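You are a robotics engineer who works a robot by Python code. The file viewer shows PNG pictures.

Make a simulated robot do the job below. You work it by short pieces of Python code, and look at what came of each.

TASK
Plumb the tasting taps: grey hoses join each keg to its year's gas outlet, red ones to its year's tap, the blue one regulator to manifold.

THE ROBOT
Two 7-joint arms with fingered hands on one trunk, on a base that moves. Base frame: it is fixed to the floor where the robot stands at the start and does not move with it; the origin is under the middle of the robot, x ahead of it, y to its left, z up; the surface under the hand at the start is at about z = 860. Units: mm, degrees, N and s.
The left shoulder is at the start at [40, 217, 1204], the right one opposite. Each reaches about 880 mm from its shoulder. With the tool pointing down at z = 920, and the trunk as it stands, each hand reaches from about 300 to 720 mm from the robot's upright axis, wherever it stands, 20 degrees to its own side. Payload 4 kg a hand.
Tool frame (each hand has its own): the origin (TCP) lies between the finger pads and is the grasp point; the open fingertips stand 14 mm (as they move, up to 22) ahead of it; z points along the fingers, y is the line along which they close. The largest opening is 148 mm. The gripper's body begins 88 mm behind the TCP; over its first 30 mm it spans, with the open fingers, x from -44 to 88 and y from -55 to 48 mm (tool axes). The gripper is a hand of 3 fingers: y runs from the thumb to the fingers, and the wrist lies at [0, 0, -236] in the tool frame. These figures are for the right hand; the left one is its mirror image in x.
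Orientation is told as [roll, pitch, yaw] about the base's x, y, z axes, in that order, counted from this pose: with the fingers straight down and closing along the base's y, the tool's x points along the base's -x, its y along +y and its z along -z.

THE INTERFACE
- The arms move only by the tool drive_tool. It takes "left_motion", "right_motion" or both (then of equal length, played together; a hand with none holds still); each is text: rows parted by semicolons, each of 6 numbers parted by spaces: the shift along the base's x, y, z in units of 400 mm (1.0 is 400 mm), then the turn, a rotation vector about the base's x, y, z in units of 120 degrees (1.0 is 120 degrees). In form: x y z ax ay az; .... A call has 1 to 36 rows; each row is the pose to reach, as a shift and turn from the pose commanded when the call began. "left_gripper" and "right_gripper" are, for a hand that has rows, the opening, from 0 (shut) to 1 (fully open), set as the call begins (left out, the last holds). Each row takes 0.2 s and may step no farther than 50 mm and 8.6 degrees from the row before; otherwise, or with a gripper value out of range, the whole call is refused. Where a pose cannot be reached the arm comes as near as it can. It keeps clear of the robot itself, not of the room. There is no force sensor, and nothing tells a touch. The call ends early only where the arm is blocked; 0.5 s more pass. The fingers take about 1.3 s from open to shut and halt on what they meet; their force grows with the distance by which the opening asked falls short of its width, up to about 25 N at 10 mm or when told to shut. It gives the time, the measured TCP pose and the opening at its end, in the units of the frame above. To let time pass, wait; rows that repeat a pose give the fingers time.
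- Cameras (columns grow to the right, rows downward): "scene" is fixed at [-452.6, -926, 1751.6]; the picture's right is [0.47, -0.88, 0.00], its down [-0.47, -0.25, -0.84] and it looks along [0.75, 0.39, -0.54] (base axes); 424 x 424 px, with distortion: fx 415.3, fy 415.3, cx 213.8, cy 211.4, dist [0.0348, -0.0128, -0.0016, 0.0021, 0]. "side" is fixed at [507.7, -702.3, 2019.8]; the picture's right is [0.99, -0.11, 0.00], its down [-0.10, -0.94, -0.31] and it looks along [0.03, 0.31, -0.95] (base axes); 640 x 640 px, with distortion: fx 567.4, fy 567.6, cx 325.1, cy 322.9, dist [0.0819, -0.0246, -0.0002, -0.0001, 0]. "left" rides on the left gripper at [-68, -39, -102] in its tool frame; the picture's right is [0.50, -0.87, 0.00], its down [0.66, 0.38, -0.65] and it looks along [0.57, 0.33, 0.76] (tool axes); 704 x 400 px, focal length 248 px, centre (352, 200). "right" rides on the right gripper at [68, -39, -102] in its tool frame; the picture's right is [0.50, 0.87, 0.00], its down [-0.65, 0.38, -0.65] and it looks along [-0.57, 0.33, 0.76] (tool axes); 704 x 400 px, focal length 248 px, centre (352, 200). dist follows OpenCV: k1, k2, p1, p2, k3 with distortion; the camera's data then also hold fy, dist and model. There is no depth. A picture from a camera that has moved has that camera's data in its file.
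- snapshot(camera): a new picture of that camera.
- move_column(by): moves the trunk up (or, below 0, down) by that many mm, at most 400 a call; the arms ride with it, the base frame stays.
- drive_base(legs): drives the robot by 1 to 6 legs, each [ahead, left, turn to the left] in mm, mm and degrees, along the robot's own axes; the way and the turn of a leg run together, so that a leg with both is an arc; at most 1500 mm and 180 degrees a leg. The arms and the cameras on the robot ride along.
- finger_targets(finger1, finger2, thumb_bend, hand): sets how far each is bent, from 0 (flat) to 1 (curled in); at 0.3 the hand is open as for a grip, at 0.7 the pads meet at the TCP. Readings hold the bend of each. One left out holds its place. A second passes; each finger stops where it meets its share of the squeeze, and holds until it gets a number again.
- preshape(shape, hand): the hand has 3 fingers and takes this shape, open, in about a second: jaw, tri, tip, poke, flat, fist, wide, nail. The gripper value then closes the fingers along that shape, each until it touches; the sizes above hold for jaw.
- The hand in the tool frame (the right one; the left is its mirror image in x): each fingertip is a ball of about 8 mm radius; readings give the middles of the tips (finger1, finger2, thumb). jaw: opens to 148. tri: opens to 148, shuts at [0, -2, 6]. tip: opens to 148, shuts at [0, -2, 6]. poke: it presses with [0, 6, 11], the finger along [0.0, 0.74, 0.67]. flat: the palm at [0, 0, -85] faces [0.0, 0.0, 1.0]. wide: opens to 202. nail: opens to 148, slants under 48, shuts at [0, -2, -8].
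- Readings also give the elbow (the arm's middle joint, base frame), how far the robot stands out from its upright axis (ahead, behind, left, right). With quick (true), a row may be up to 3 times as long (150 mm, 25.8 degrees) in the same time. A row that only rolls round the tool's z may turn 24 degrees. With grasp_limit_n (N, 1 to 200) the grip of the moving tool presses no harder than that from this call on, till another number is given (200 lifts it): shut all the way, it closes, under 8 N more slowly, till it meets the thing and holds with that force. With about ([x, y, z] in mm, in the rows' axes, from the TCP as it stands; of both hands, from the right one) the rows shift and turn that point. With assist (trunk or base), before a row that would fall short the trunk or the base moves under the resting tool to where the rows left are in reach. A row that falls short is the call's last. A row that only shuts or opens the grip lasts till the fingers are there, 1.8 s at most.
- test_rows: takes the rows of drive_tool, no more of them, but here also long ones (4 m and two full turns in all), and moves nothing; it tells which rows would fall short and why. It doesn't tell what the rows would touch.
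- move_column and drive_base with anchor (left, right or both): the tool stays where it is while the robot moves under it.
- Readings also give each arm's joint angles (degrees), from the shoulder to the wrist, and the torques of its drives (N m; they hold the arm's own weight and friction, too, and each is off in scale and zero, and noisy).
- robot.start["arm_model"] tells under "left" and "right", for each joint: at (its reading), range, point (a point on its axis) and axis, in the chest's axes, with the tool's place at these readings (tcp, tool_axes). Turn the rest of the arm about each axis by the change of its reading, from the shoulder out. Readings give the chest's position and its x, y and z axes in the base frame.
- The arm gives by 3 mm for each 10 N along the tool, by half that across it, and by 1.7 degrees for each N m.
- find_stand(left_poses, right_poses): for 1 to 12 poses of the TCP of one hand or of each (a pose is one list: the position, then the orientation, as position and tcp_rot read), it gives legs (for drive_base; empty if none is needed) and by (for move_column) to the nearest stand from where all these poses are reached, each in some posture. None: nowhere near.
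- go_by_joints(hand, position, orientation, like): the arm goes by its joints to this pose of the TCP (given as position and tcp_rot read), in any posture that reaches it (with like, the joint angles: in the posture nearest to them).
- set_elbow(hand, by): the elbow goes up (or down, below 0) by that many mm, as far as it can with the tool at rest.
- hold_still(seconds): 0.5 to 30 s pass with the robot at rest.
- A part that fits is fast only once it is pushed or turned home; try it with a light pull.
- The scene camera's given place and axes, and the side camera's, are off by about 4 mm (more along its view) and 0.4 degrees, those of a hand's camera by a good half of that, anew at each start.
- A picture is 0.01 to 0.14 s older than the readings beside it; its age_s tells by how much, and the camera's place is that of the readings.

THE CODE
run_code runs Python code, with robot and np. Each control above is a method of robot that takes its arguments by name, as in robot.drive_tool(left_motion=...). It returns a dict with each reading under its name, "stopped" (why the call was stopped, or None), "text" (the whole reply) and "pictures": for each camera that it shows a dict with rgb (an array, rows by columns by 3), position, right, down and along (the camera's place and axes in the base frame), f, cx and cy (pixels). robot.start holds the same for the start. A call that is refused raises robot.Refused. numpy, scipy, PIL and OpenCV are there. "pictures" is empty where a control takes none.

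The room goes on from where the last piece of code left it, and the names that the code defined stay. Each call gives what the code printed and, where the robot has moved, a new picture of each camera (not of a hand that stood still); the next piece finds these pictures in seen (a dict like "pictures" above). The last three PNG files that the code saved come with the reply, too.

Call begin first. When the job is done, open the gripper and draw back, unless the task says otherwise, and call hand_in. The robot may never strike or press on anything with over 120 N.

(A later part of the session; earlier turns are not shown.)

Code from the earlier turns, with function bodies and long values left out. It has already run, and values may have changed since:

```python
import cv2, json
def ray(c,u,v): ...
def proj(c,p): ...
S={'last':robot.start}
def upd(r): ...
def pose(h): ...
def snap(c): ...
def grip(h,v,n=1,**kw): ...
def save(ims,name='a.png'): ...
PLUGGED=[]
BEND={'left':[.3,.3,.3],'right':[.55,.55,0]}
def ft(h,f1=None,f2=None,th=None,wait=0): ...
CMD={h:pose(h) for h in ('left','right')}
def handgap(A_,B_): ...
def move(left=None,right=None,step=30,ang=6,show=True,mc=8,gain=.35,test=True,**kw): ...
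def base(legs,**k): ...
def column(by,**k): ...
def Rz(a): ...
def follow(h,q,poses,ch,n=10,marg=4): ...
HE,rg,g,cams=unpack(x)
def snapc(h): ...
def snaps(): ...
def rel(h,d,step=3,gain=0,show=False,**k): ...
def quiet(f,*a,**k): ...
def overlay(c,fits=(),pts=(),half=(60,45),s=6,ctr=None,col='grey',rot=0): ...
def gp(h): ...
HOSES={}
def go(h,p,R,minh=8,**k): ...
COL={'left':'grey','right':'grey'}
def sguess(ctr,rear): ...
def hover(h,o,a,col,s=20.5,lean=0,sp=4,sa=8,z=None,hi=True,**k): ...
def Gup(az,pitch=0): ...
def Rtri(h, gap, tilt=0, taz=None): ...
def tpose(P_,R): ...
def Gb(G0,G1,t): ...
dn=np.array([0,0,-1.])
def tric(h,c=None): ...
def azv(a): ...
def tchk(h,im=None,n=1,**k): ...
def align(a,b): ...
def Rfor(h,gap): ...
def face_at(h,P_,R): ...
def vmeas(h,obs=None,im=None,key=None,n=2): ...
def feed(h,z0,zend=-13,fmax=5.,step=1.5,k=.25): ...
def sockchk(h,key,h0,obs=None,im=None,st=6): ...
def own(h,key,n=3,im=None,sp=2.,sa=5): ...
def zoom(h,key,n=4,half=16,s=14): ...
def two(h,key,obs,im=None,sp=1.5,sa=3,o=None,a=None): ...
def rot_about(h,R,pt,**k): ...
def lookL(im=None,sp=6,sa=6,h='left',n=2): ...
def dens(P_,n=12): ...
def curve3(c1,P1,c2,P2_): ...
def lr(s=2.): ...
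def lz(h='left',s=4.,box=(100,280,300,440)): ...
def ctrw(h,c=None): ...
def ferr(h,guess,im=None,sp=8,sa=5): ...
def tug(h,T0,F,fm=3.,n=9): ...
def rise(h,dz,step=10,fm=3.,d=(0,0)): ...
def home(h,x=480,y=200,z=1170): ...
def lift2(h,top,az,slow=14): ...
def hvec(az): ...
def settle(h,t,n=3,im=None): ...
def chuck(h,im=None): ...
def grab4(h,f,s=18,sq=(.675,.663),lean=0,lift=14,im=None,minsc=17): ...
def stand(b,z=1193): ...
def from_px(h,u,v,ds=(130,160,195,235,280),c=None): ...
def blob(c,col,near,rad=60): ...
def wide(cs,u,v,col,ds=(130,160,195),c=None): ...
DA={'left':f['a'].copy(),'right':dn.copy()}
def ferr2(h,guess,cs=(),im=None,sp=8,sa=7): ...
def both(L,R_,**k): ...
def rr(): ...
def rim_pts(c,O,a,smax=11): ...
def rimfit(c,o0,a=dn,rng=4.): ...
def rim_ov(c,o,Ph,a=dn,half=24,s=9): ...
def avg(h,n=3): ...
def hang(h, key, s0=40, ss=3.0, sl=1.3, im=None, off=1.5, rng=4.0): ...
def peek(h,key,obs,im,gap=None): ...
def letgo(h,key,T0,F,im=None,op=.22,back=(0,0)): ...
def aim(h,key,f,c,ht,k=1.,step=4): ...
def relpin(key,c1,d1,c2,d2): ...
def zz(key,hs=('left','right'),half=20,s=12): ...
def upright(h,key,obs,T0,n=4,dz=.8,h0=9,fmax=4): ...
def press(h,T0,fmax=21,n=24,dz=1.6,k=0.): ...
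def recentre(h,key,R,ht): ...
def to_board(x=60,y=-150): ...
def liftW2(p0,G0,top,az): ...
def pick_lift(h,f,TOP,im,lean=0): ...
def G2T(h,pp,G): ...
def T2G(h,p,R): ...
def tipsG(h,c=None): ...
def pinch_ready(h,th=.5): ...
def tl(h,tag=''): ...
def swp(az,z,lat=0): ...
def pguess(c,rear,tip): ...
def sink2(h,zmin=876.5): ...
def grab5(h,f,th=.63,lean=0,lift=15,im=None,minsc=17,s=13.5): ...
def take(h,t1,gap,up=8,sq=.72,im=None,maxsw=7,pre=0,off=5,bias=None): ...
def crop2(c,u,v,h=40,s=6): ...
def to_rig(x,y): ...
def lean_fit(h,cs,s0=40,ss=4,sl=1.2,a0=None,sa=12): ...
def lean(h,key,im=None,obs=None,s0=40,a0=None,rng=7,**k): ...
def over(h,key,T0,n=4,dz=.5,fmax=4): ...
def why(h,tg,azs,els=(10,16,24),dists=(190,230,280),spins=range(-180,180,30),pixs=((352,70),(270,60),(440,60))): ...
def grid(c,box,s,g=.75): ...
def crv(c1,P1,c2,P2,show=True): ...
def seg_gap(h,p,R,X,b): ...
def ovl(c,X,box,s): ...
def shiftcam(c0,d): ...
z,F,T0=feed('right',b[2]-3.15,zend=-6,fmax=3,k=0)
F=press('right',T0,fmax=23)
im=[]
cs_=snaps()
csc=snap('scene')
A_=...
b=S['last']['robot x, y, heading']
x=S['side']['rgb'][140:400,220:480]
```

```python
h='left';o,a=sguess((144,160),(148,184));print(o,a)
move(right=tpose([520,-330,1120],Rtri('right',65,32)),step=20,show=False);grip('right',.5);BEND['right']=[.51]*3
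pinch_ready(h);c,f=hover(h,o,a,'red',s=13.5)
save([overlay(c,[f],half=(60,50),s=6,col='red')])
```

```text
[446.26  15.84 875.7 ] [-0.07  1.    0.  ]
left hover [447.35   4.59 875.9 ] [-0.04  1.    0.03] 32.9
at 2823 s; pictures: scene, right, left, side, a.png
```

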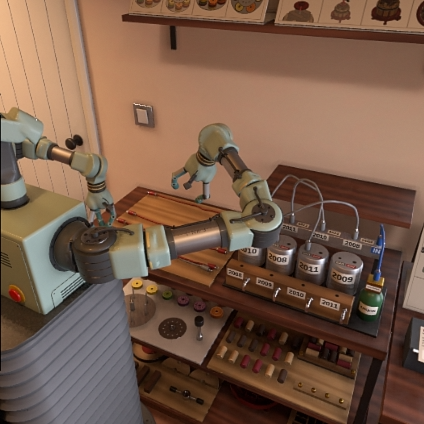

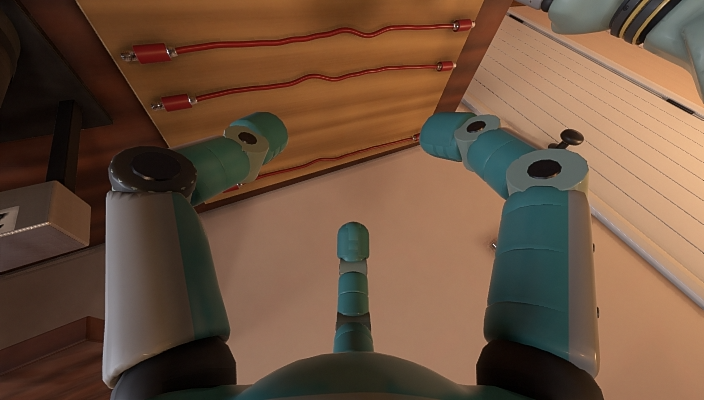

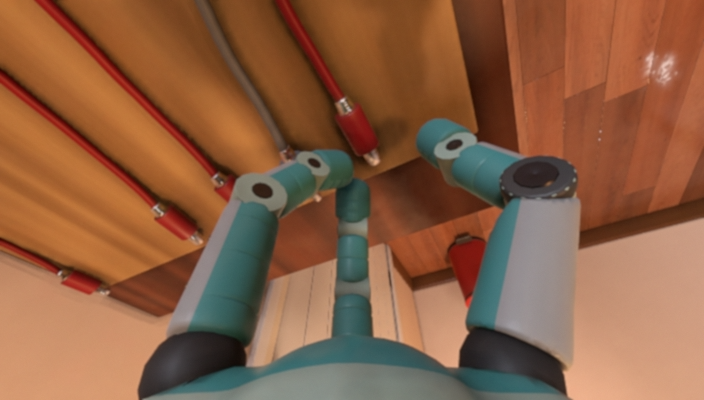

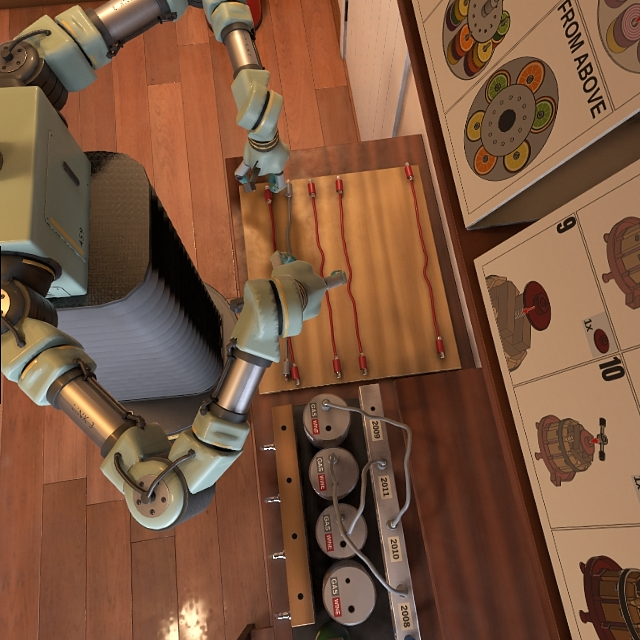

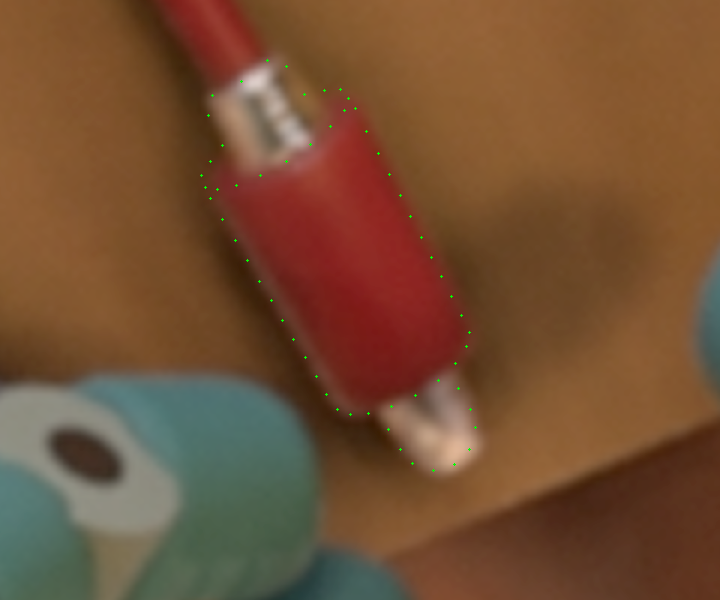

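```python
im=[];grab5(h,f,im=im);save(im)
def plan_lift(h,top,az):
    p0,G0=gp(h);G1=Gup(az);top=np.array(top,float);H_=top[2]-p0[2]
    W=[(np.r_[p0[:2]*.75+top[:2]*.25,p0[2]+.33*H_],Gb(G0,G1,.4)),(np.r_[p0[:2]*.3+top[:2]*.7,p0[2]+.6*H_],Gb(G0,G1,.8)),(top-[0,0,85],G1),(top,G1)]
    q,e=follow(h,S['last'][h+'_joint angles'],[G2T(h,*w) for w in W],None);return np.round(q),round(e,1),[round(handgap(*([G2T(h,*w),CMD['right']] if h=='left' else [CMD['left'],G2T(h,*w)]))) for w in W]
for az in (-15,-30,-45):
    for top in ([600,-170,1365],[570,-150,1365]): print(az,top,plan_lift(h,top,az))
```

```text
left low [-0.94 15.38 23.63] [-0.02  1.    0.02] 34.6
  sink [880.4 880.5 880.  879.9 879.7 878.3 877.8 877.8 878.3] [-1.3  0.1  0.1 -0.5  0.3  2.4  1.8  2.8]
 shut 2832.9 [[-6.9, 6.4, 6.5], [8.4, 5.8, 6.5], [0.5, -21.4, 5.9]] span 27.5 wz [878.2 878.2 878.8]
 lift 2834.5 [[-5.8, 1.8, 4.7], [9.9, -2.5, 3.7], [-0.1, -29.5, 3.6]] span 29.1 wz [892.3 893.3 893.4]
-15 [600, -170, 1365] (array([ 130.,   20., -101.,  117.,   59.,  -89.,   39.]), np.float64(0.0), [162, 115, 124, 172])
-15 [570, -150, 1365] (array([ 132.,   23., -100.,  124.,   62.,  -94.,   42.]), np.float64(0.0), [168, 128, 136, 185])
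-30 [600, -170, 1365] (array([ 130.,   29., -104.,  119.,   44.,  -62.,   29.]), np.float64(0.0), [175, 126, 142, 183])
-30 [570, -150, 1365] (array([ 140.,   31., -113.,  125.,   42.,  -61.,   38.]), np.float64(12.3), [181, 139, 148, 194])
-45 [600, -170, 1365] (array([ 131.,   35., -109.,  114.,   27.,  -32.,   23.]), np.float64(9.3), [187, 138, 154, 196])
-45 [570, -150, 1365] (array([ 146.,   35., -127.,  121.,    6.,  -31.,   53.]), np.float64(25.0), [194, 152, 161, 205])
at 2835 s; pictures: scene, left, side, a.png
```

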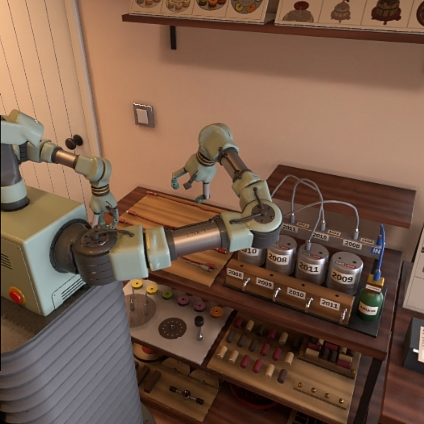

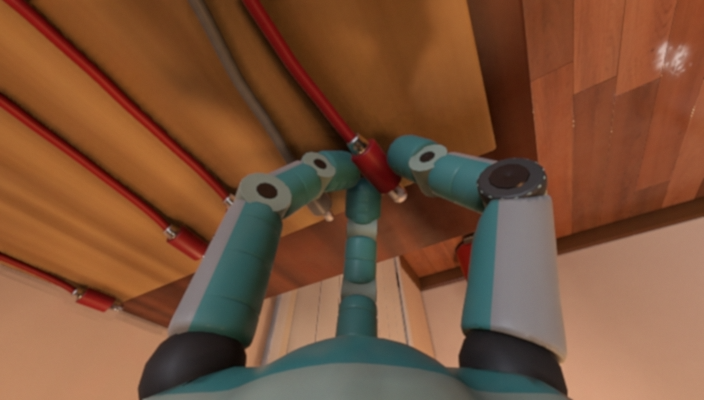

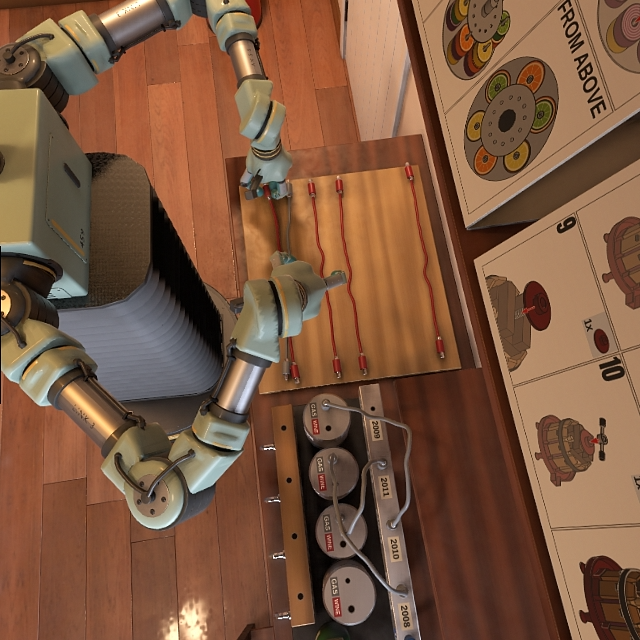

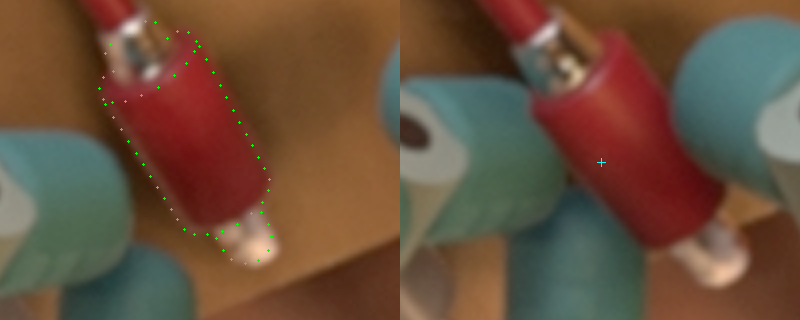

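```python
TOP=[600,-170,1365];lift2('left',TOP,-25);tl('left',' up')
o_='right';COL[o_]='red';DA[o_]=dn.copy();gap=65;tg=np.array(TOP)+[12,0,-400];im=[]
move(right=tpose(tg-hvec(gap)*60+[0,0,8],Rtri(o_,gap,32)),step=20,show=False,mc=3)
upd(robot.hold_still(seconds=1));t1,f,c=ferr2(o_,tg,im=im,sp=12,sa=5);im.append(overlay(c,pts=[tg],half=(110,100),s=2,ctr=(352,170)));save(im)
```

```text
up 2844.2 [[-5.9, 1.6, 4.7], [6.6, 4.5, 5.8], [-0.1, -24.9, 6.4]] span 27.9 wz [1360.4 1372.9 1366.1]
  top [ 633.8 -172.2  960.3] tool [-21.4  52.5  52.2] a [-0.04 -0.06 -1.  ] sc 35 t 2847.9
at 2848 s; pictures: scene, right, left, side, a.png
```

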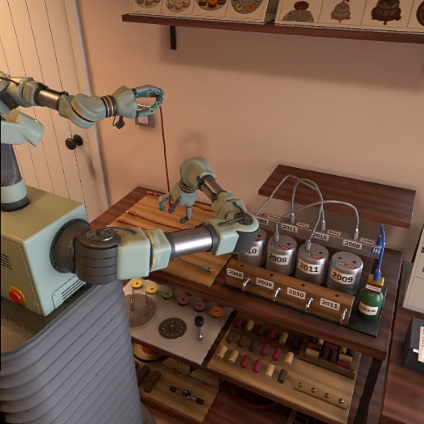

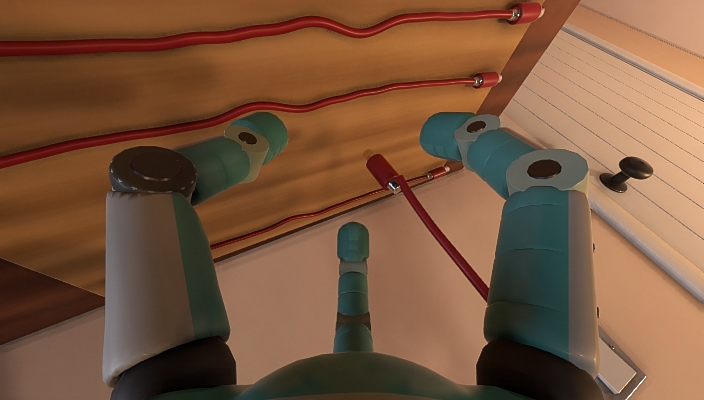

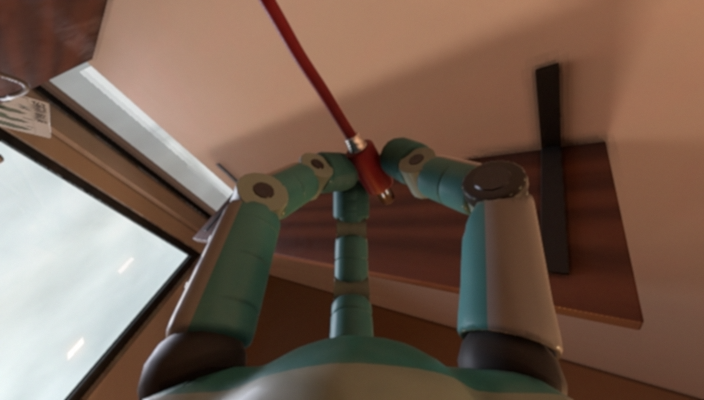

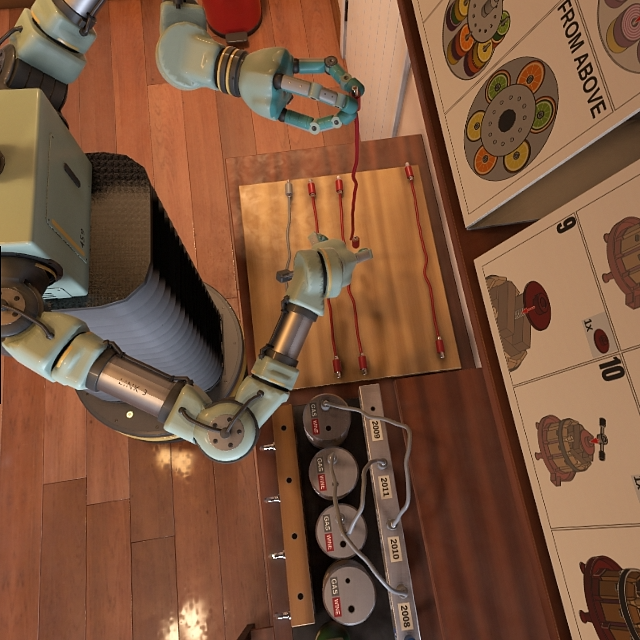

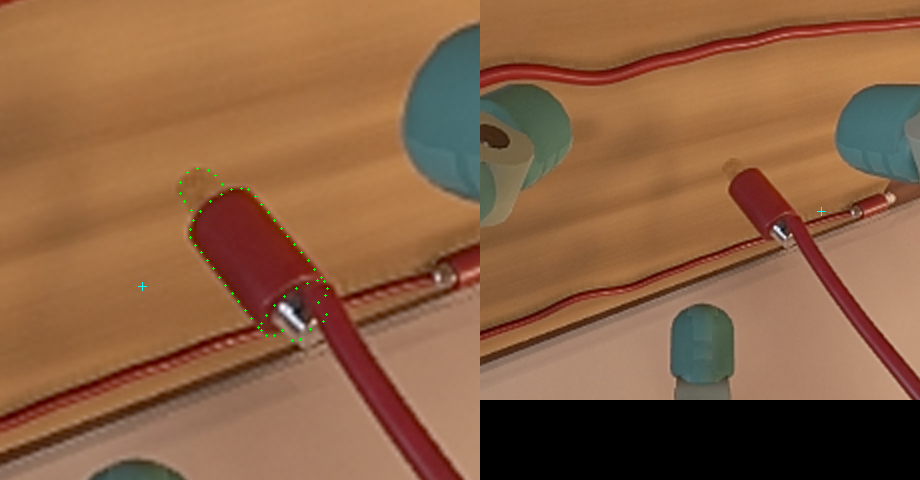

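```python
upd(robot.hold_still(seconds=2));im=[]
for i in range(3):
    t1,f,c=ferr2(o_,t1,sp=6,sa=5);im.append(overlay(c,[],half=(30,30),s=7,ctr=proj(c,t1)));upd(robot.hold_still(seconds=.5))
save(im)
```

```text
top [ 618.1 -170.6  960.2] tool [-6.4 48.2 49.5] a [-0.01 -0.03 -1.  ] sc 37 t 2853.3
  top [ 615.3 -168.7  959.9] tool [-3.1 48.4 50.1] a [-0.06 -0.05 -1.  ] sc 41 t 2854.2
  top [ 615.9 -168.2  959.6] tool [-3.4 48.8 50.7] a [-0.07 -0.05 -1.  ] sc 41 t 2854.8
at 2855 s; pictures: scene, side, a.png
```

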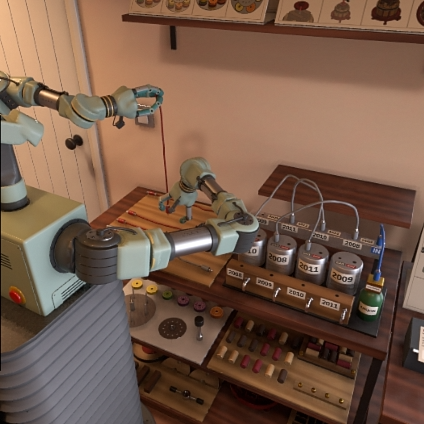

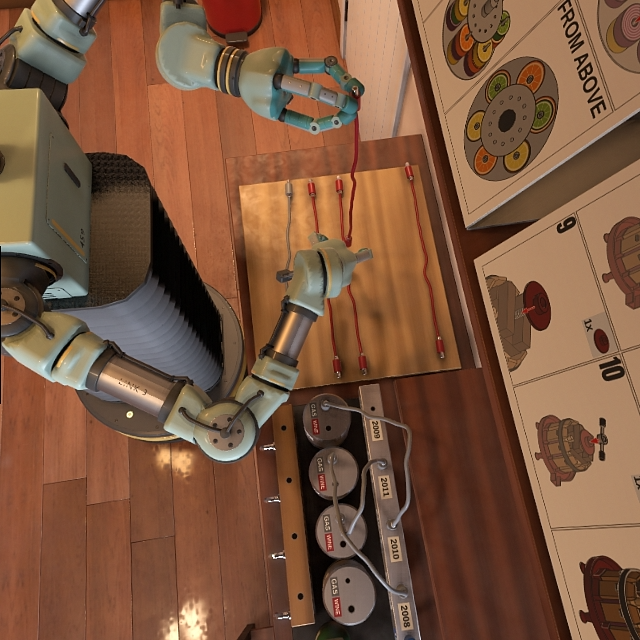

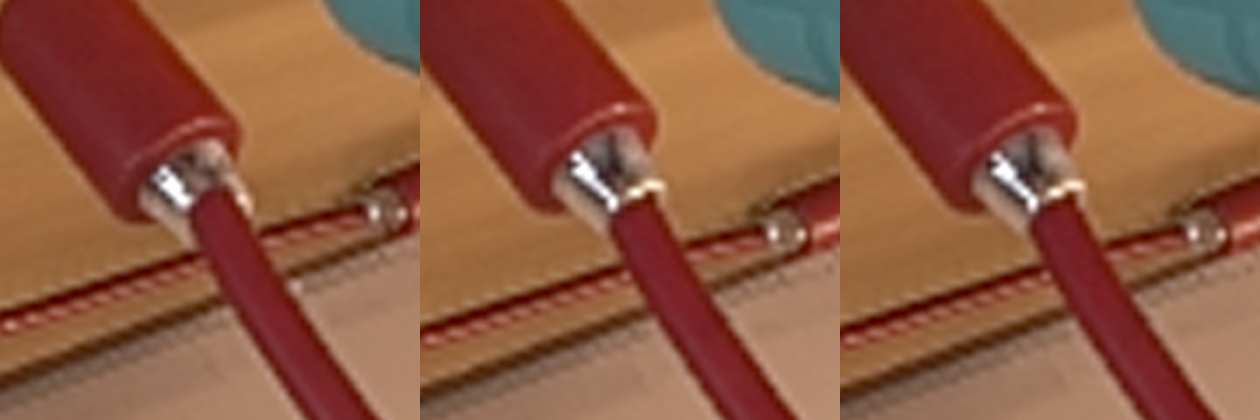

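```python
upd(robot.hold_still(seconds=6));t1,sw=settle('right',t1+[3,0,0],4);print(sw)
im=[];ok=take('right',t1,65,up=8,off=6,im=im);print(ok);rr();save(im) if im else None
```

```text
top [ 616.1 -168.   959.3] tool [-3.5 49.  51.1] a [-0.06 -0.06 -1.  ] sc 41 t 2861.3
  top [ 616.3 -167.9  959.2] tool [-3.6 49.  51.3] a [-0.08 -0.05 -1.  ] sc 41 t 2861.8
  top [ 615.8 -168.2  959.5] tool [-3.3 48.7 50.8] a [-0.07 -0.06 -1.  ] sc 41 t 2862.3
  top [ 616.2 -168.   959.3] tool [-3.6 48.9 51.2] a [-0.07 -0.05 -1.  ] sc 41 t 2862.8
[0.46 0.32 0.28]
  top [ 614.9 -170.7  958.1] tool [-5.8 -4.7 10.4] a [-0.08 -0.03 -1.  ] sc 41 t 2865.1
  top [ 614.  -170.9  959.1] tool [-4.5 -4.7  9.9] a [-0.08 -0.03 -1.  ] sc 41 t 2865.6
  top [ 614.2 -170.7  959.9] tool [-4.6 -4.7 10. ] a [-0.08 -0.03 -1.  ] sc 41 t 2866.1
  swing [0.9 0.3 1.8]
  trim [-2.1 -3.2 -1.3]
[[11, 6, 8], [-28, 16, 6], [0, -14, 6]]
  chuck r [ 9.   3.7 10.1]
[[7, 5, 6], [-2, 3, 2], [0, -10, 6]]
True
  left [ 596. -180. 1366.] r [ 6.1  8.  24.9] [128, 27, -99, 119, 51, -75, 30]
  right [ 608. -170.  965.] r [ 9.   3.7 10.1] [78, 27, -73, 91, 105, -83, 20]
at 2871 s; pictures: scene, right, left, side, a.png
```

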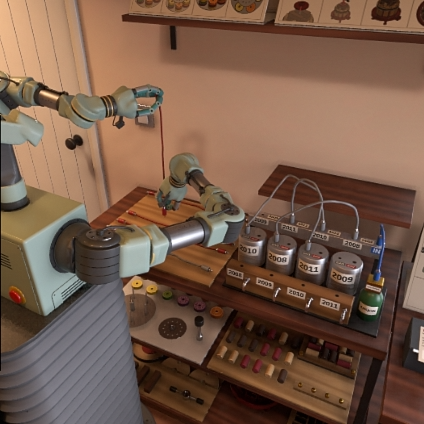

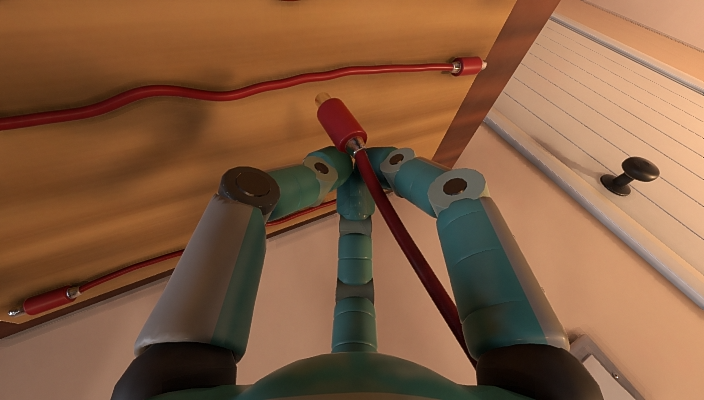

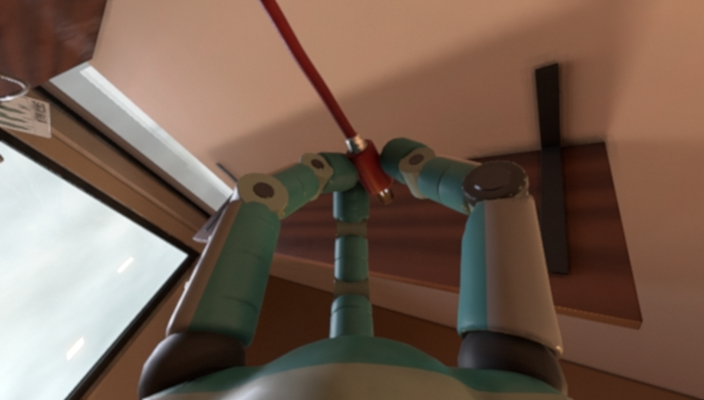

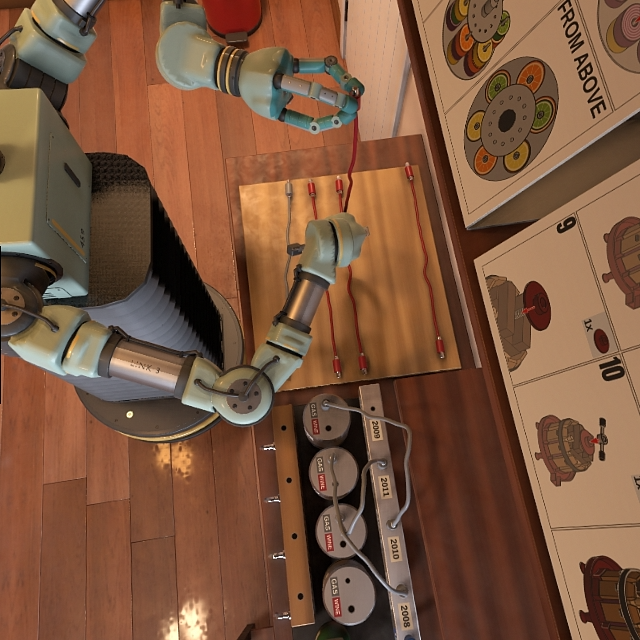

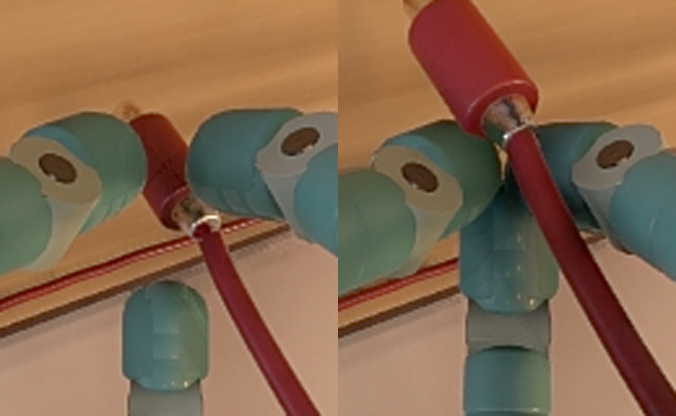

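```python
def take(h,t1,gap,up=8,sq=.72,im=None,maxsw=7,pre=0,off=5,bias=None):
    sg=-1 if h=='right' else 1;R=CMD[h][1];e2=R@np.array([.866*sg,.5,0]);bias={'left':.025,'right':0.}[h] if bias is None else bias
    rel(h,t1-DA[h]*up-e2*off-hvec(gap)*pre-ctrw(h),step=12,gain=.3)
    t,sw=settle(h,t1,3);print('  swing',sw.round(1))
    if sw[:2].max()>maxsw: print('  too much swing');return False
    p,R=pose(h);t=t+(p+R@HE[h][0]-t)*bias
    d=t-DA[h]*up-e2*off-ctrw(h);print('  trim',d.round(1));quiet(rel,h,d,step=4)
    ft(h,.697,.58,.692)
    if im is not None: im.append(lz(h,s=2.6,box=(100,260,290,420)))
    ft(h,None,.66,None);ft(h,sq,sq,sq-.005)
    t=np.array(S['last'][h+'_fingertips']);r_=np.hypot(t[:,0],t[:,1]);print('  chuck r',r_.round(1))
    if np.ptp(r_)>4 and r_[1]==r_.max(): ft(h,.69,sq,.685);ft(h,sq,sq,sq-.005);t=np.array(S['last'][h+'_fingertips']);print('  evened',np.hypot(t[:,0],t[:,1]).round(1))
    if im is not None: im.append(lz(h,s=2.6,box=(100,260,290,420)))
    BEND[h]=[.68]*3;return True
ft('right',.5,.5,.5);BEND['right']=[.5]*3;upd(robot.hold_still(seconds=8))
t1,sw=settle('right',t1,3);print(sw)
im=[];ok=take('right',t1,65,up=8,off=5,im=im);print(ok);rr();save(im) if im else None
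```

```text
top [ 615.9 -168.2  959. ] tool [-5.3  1.3 13.4] a [-0.08 -0.08 -0.99] sc 41 t 2879.9
  top [ 615.9 -168.2  959. ] tool [-5.3  1.3 13.4] a [-0.08 -0.08 -0.99] sc 41 t 2880.4
  top [ 615.9 -168.1  959. ] tool [-5.3  1.4 13.4] a [-0.08 -0.08 -0.99] sc 41 t 2881.0
[0.02 0.1  0.03]
  top [ 613.6 -170.5  960.4] tool [-2.2 -3.6  9.2] a [-0.03 -0.05 -1.  ] sc 40 t 2881.5
  top [ 614.  -170.3  960.2] tool [-2.5 -3.5  9.8] a [-0.04 -0.06 -1.  ] sc 41 t 2882.0
  top [ 614.7 -170.1  959.5] tool [-3.1 -3.4 10.6] a [-0.05 -0.05 -1.  ] sc 41 t 2882.5
  swing [1.1 0.3 0.9]
  trim [-3.  -1.3  0.5]
[[9, 6, 6], [-28, 15, 6], [-1, -9, 6]]
  chuck r [10.4 11.   5.3]
  evened [10.  11.4  6.1]
[[9, 4, 6], [-10, 6, 6], [0, -6, 6]]
True
  left [ 596. -180. 1366.] r [ 6.1  9.8 24.9] [128, 27, -99, 119, 51, -75, 30]
  right [ 609. -169.  966.] r [10.  11.4  6.1] [78, 26, -73, 91, 105, -83, 20]
at 2889 s; pictures: scene, side, a.png
```

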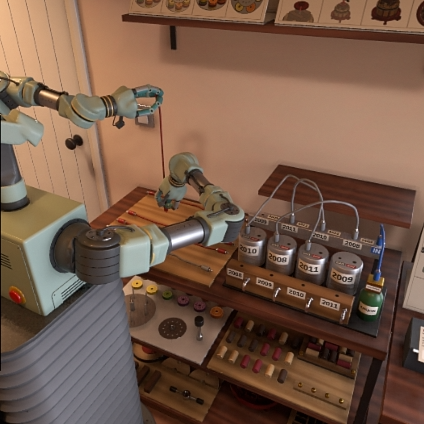

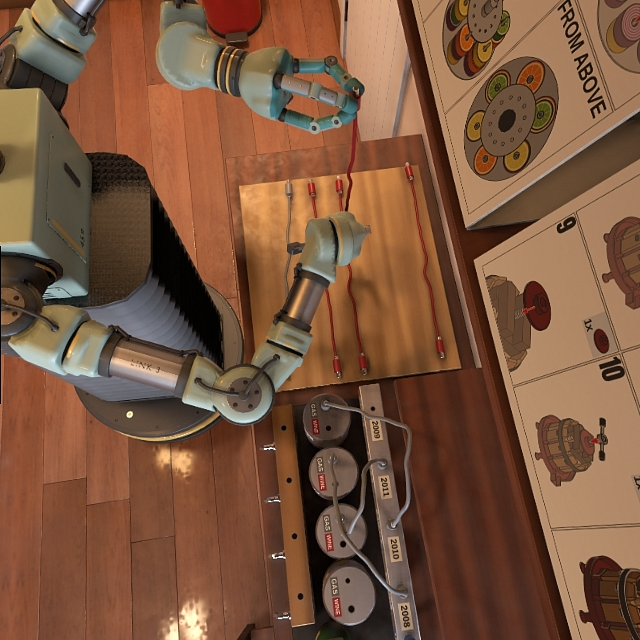

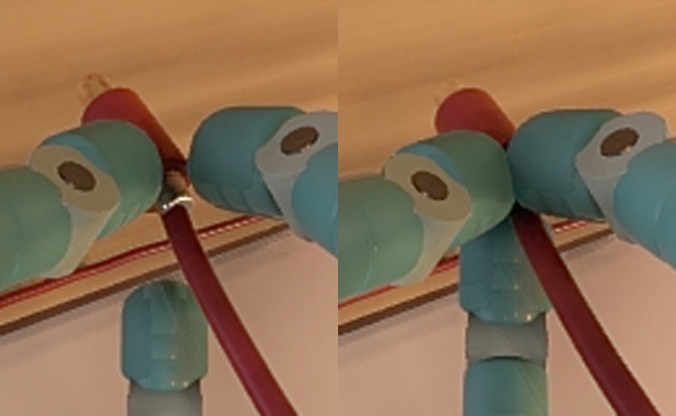

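```python
ft('right',.725,.725,.685);print(S['last']['right_fingertips'])
ft('right',.725,.725,.708);print(S['last']['right_fingertips']);BEND['right']=[.68]*3
save([lz('right',s=3.5,box=(100,260,290,420))])
```

```text
[[9.5, 1.7, 6.0], [-8.5, 4.7, 5.9], [-0.3, -11.5, 6.5]]
[[10.4, 2.6, 6.5], [-8.5, 4.7, 5.9], [0.1, -7.5, 4.8]]
[[10, 3, 6], [-8, 5, 6], [0, -8, 5]]
at 2892 s; pictures: scene, side, a.png
```

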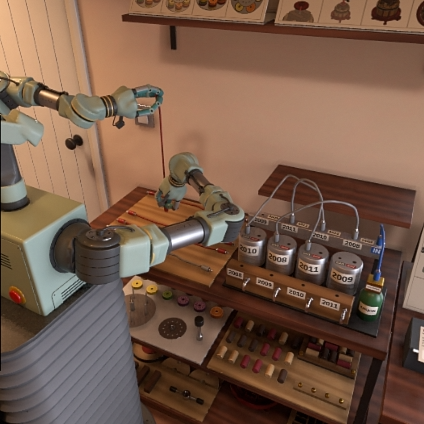

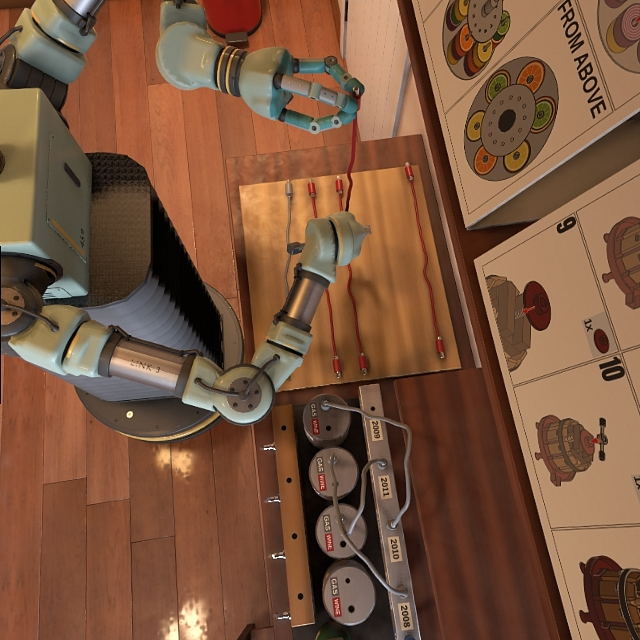

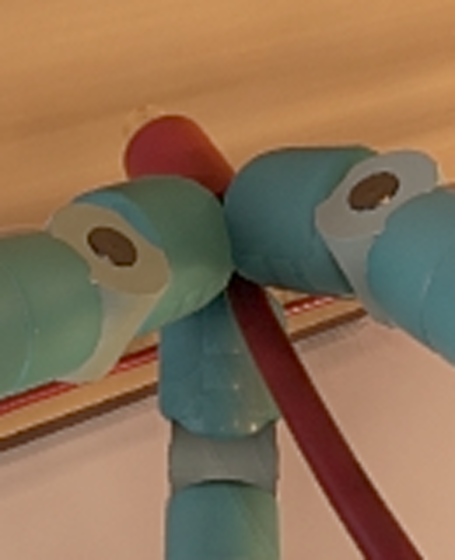

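```python
def reseat(h,sh=4,th=.712):
    ft(h,.67,.67,.655);quiet(rel,h,CMD[h][1][:,1]*sh,step=2);ft(h,.72,.72,None);print(S['last'][h+'_fingertips'])
    ft(h,None,None,th);t=np.array(S['last'][h+'_fingertips']);print(t.tolist(),'pairs',[round(np.linalg.norm(t[i]-t[j]),1) for i,j in ((0,1),(0,2),(1,2))]);BEND[h]=[.68]*3
reseat('right',sh=7);save([lz('right',s=3.5,box=(100,260,290,420))])
```

```text
[[8.8, 3.0, 6.2], [-9.4, 3.7, 5.6], [0.1, -17.3, 6.6]]
[[10.0, 5.1, 5.7], [-8.4, 4.6, 6.1], [-0.4, -9.7, 6.6]] pairs [np.float64(18.4), np.float64(18.1), np.float64(16.4)]
[[10, 5, 6], [-8, 5, 6], [0, -10, 7]]
at 2899 s; pictures: scene, right, side, a.png
```

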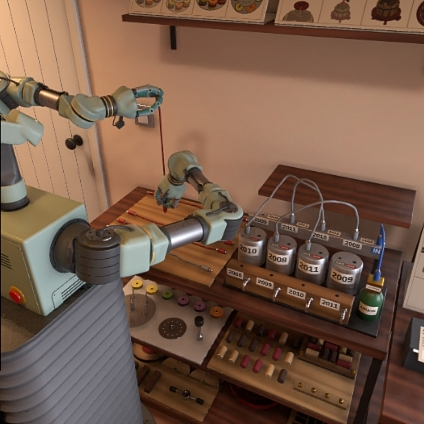

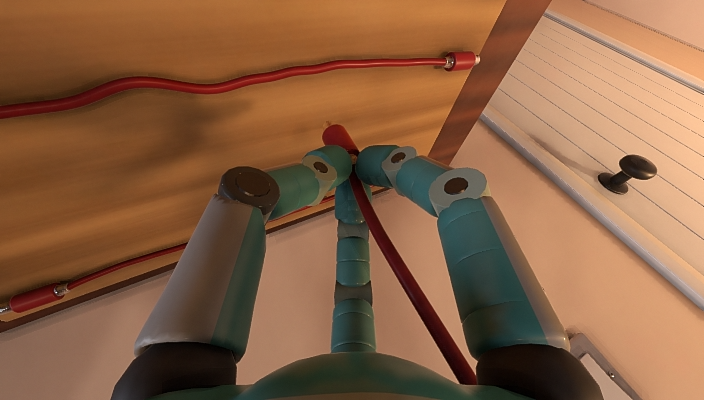

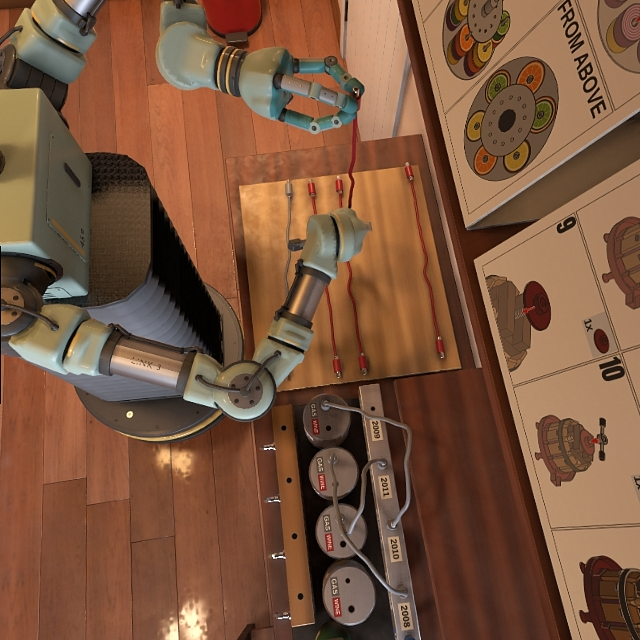

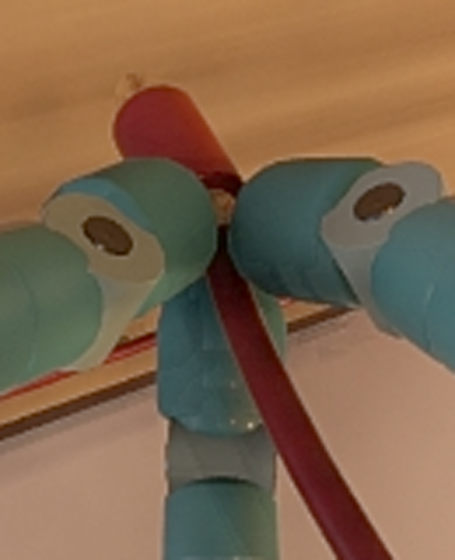

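```python
def pairs(h):
    t=np.array(S['last'][h+'_fingertips']);return [round(float(np.linalg.norm(t[i]-t[j])),1) for i,j in ((0,1),(0,2),(1,2))]
Rr=tpose([555,-275,1245],Rtri('right',80,32));L1=G2T('left',[610,-15,1280],Gup(-25)@Rz(-70));L2=G2T('left',[610,-110,1115],Gup(-25)@Rz(-140))
print(follow('left',S['last']['left_joint angles'],[L1,L2],None),follow('right',S['last']['right_joint angles'],[Rr],None))
both(L1,Rr,step=16,ang=5,mc=None);print(pairs('right'));move(left=L2,step=14,ang=5,show=False);rr();print(pairs('right'))
save([lz('right',s=3.5,box=(100,260,290,420))])
```

```text
(array([ 60.11,  37.45, -65.32, 128.71,  14.93, -71.47, 138.51]), np.float64(0.017491246898855763)) (array([ 108.65,   34.38,  -69.98,   77.5 ,  154.95, -115.68,   12.3 ]), np.float64(0.015043751364439424))
[19.0, 16.7, 16.4]
  left [ 615. -103. 1122.] r [ 3.3  9.4 19.8] [61, 38, -66, 130, 15, -72, 140]
  right [ 555. -276. 1246.] r [11.5 11.1  7.5] [109, 35, -70, 79, 155, -115, 13]
[19.2, 16.7, 16.5]
[[10, 6, 8], [-9, 6, 7], [0, -8, 6]]
at 2908 s; pictures: scene, right, left, side, a.png
```

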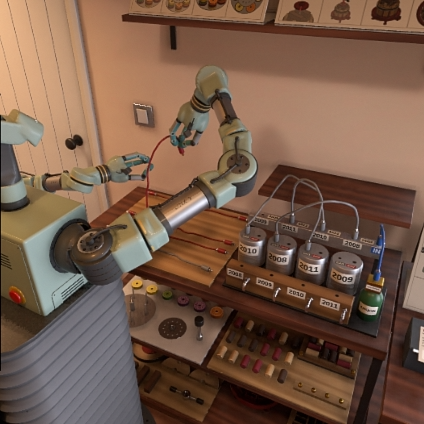

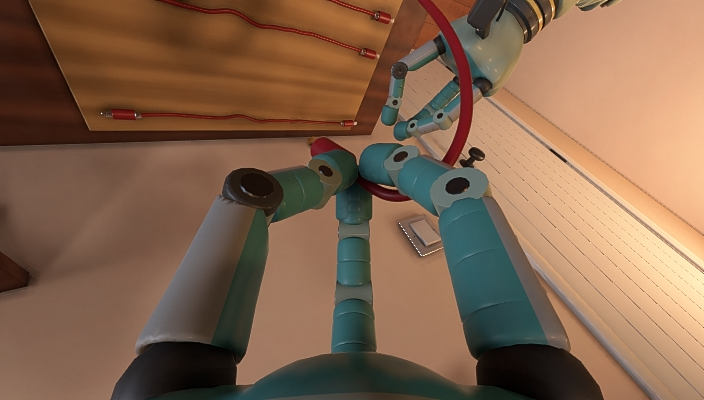

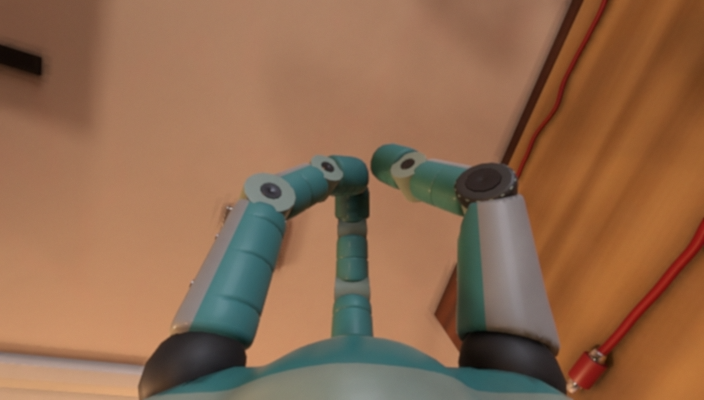

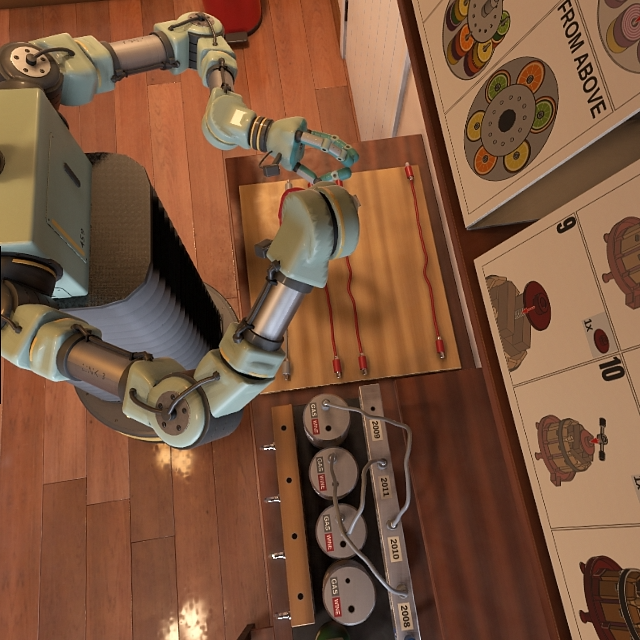

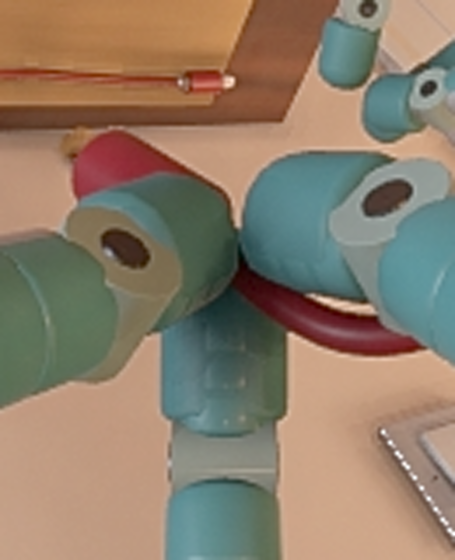

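```python
grip('left',.5);BEND['left']=[.51]*3;COL['left']='red';DA['left']=dn.copy()
move(right=tpose([575,-275,1265],Rtri('right',65,32)),step=5,ang=2,show=False)
move(left=tpose([520,-60,1010],Rtri('left',-80,32)),step=18,ang=7,show=False);upd(robot.hold_still(seconds=3));print(pairs('right'))
```

```text
[19.2, 16.7, 16.5]
at 2922 s; pictures: scene, right, left, side
```

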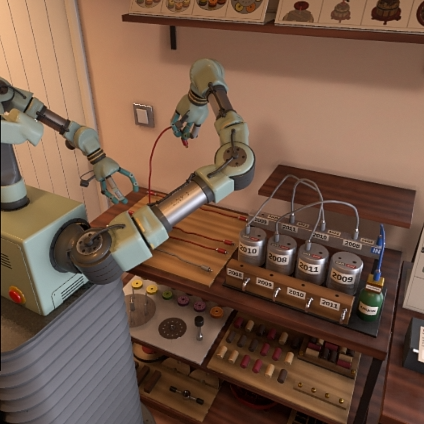

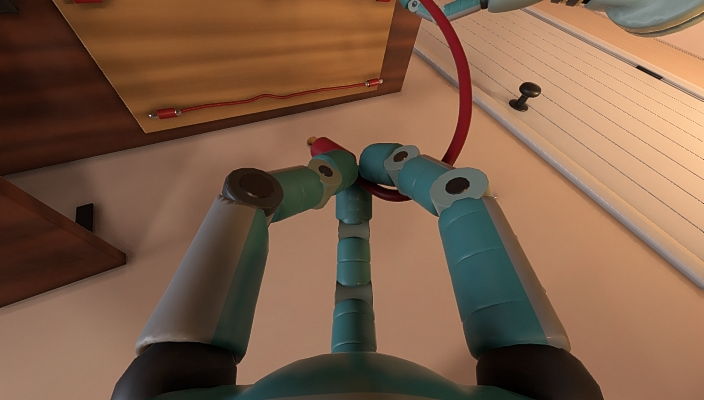

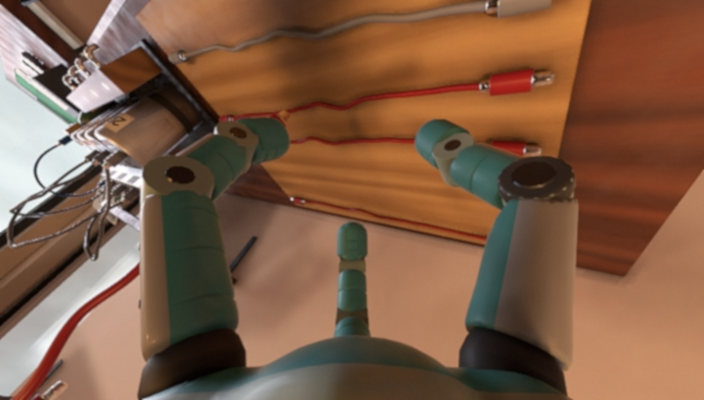

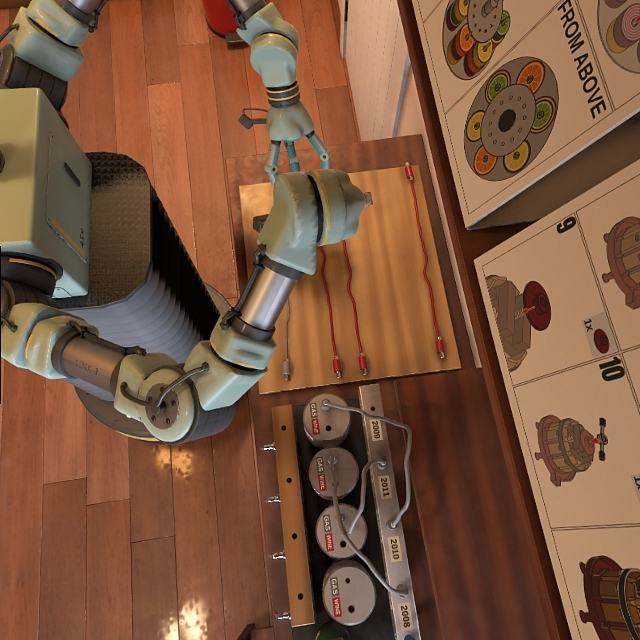

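```python
cl=snapc('left');csc=snap('scene')
def vhit(c1,u,v,c2,u2,v2):
    o1,d1=ray(c1,u,v);o2,d2=ray(c2,u2,v2);n=np.cross(d2,[0,0,1.]);return o1+d1*((o2-o1)@n)/(d1@n)
pin=vhit(cl,283,116,csc,149,200);print(pin)
tg=pin+[0,0,43];gap=-80
move(left=tpose(tg-hvec(gap)*55+[0,0,8],Rtri('left',gap,32)),step=14,show=False,mc=3)
im=[];t1,f,c=ferr2('left',tg,im=im,sp=11,sa=5);im.append(overlay(c,pts=[tg],half=(110,100),s=2,ctr=(352,170)));save(im)
```

```text
[ 515.07 -164.55  953.7 ]
  top [ 530.4 -183.   983.5] tool [11.3 53.9 62.4] a [-0.14  0.07 -0.99] sc 30 t 2923.5
at 2924 s; pictures: scene, left, side, a.png
```

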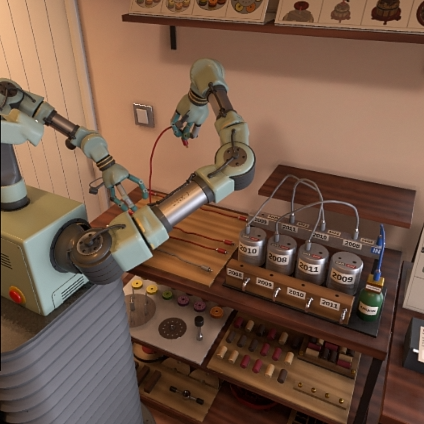

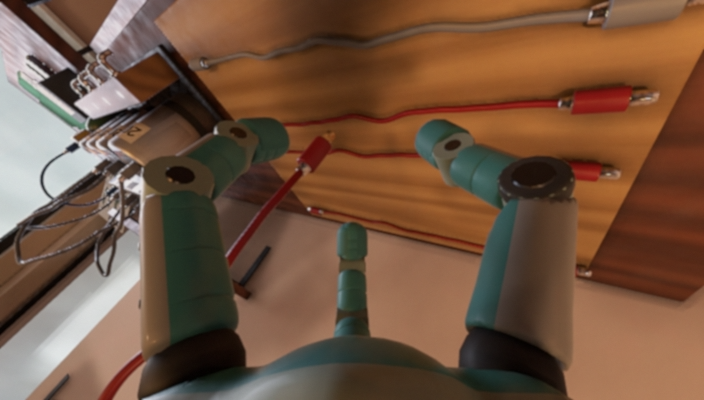

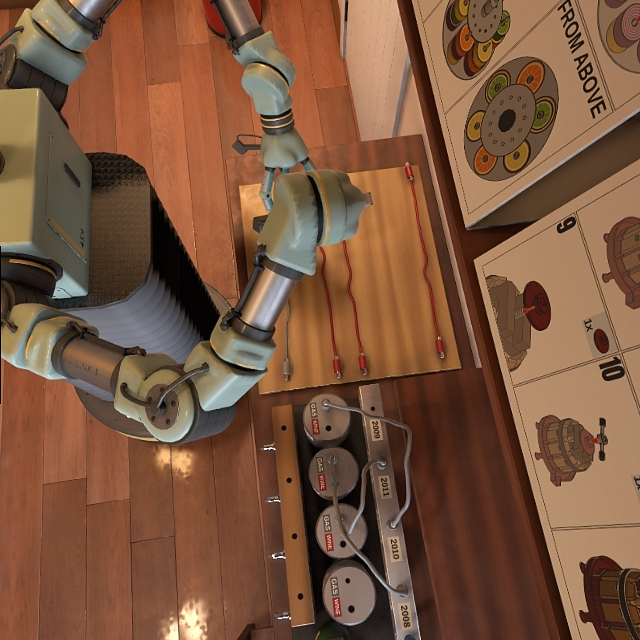

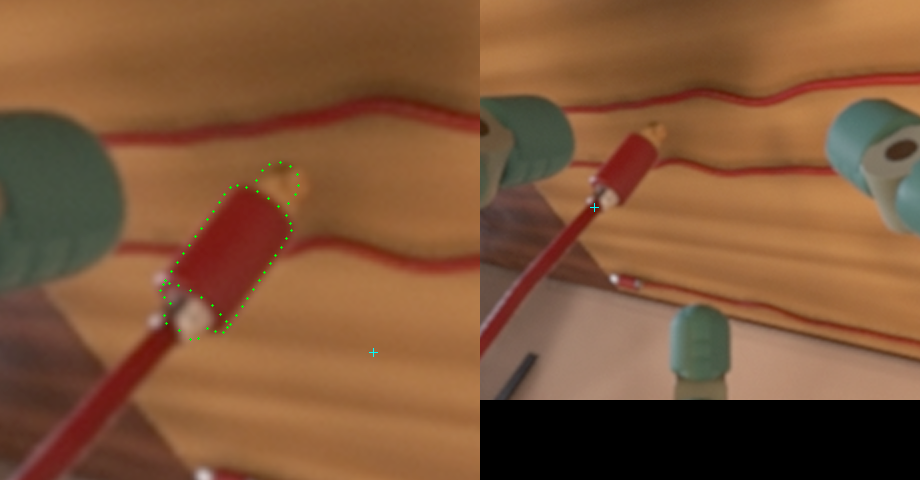

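```python
t1,sw=settle('left',t1,3);print(sw)
rel('left',(t1+[0,0,8]-ctrw('left'))*.6,step=10);t1,sw=settle('left',t1,2)
im=[];ok=take('left',t1,gap,up=8,off=5,im=im);print(ok,pairs('left'));rr();save(im) if im else None
```

```text
top [ 529.3 -182.4  982.6] tool [10.4 52.8 63.1] a [-0.17  0.12 -0.98] sc 32 t 2923.5
  top [ 531.2 -184.7  982.6] tool [11.9 55.2 64.5] a [-0.15  0.1  -0.98] sc 31 t 2924.4
  top [ 529.6 -182.4  982.8] tool [10.8 53.  63. ] a [-0.16  0.13 -0.98] sc 32 t 2924.9
[1.87 2.33 0.15]
  top [ 528.9 -180.4  984.2] tool [ 4.3 15.7 31. ] a [-0.15  0.13 -0.98] sc 32 t 2926.5
  top [ 528.6 -179.8  984.3] tool [ 4.3 15.4 30.3] a [-0.15  0.11 -0.98] sc 33 t 2927.0
  top [ 525.  -183.1  982.3] tool [-0.  -0.1 15.5] a [-0.17  0.13 -0.98] sc 34 t 2928.2
  top [ 526.1 -186.5  980.7] tool [ 0.3  2.  18.7] a [-0.19  0.13 -0.97] sc 35 t 2929.2
  top [ 530.7 -177.7  983. ] tool [ 6.4 -3.4 12.6] a [-0.15  0.15 -0.98] sc 31 t 2932.3
  swing [5.6 8.9 2.3]
  too much swing
False [77.3, 76.7, 78.2]
  left [ 525. -177.  991.] r [44.1 45.  45. ] [123, 16, -136, 104, -47, 25, 141]
  right [ 576. -275. 1264.] r [11.5  9.7  7.5] [113, 34, -73, 79, 148, -110, 24]
at 2932 s; pictures: scene, left, side
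```

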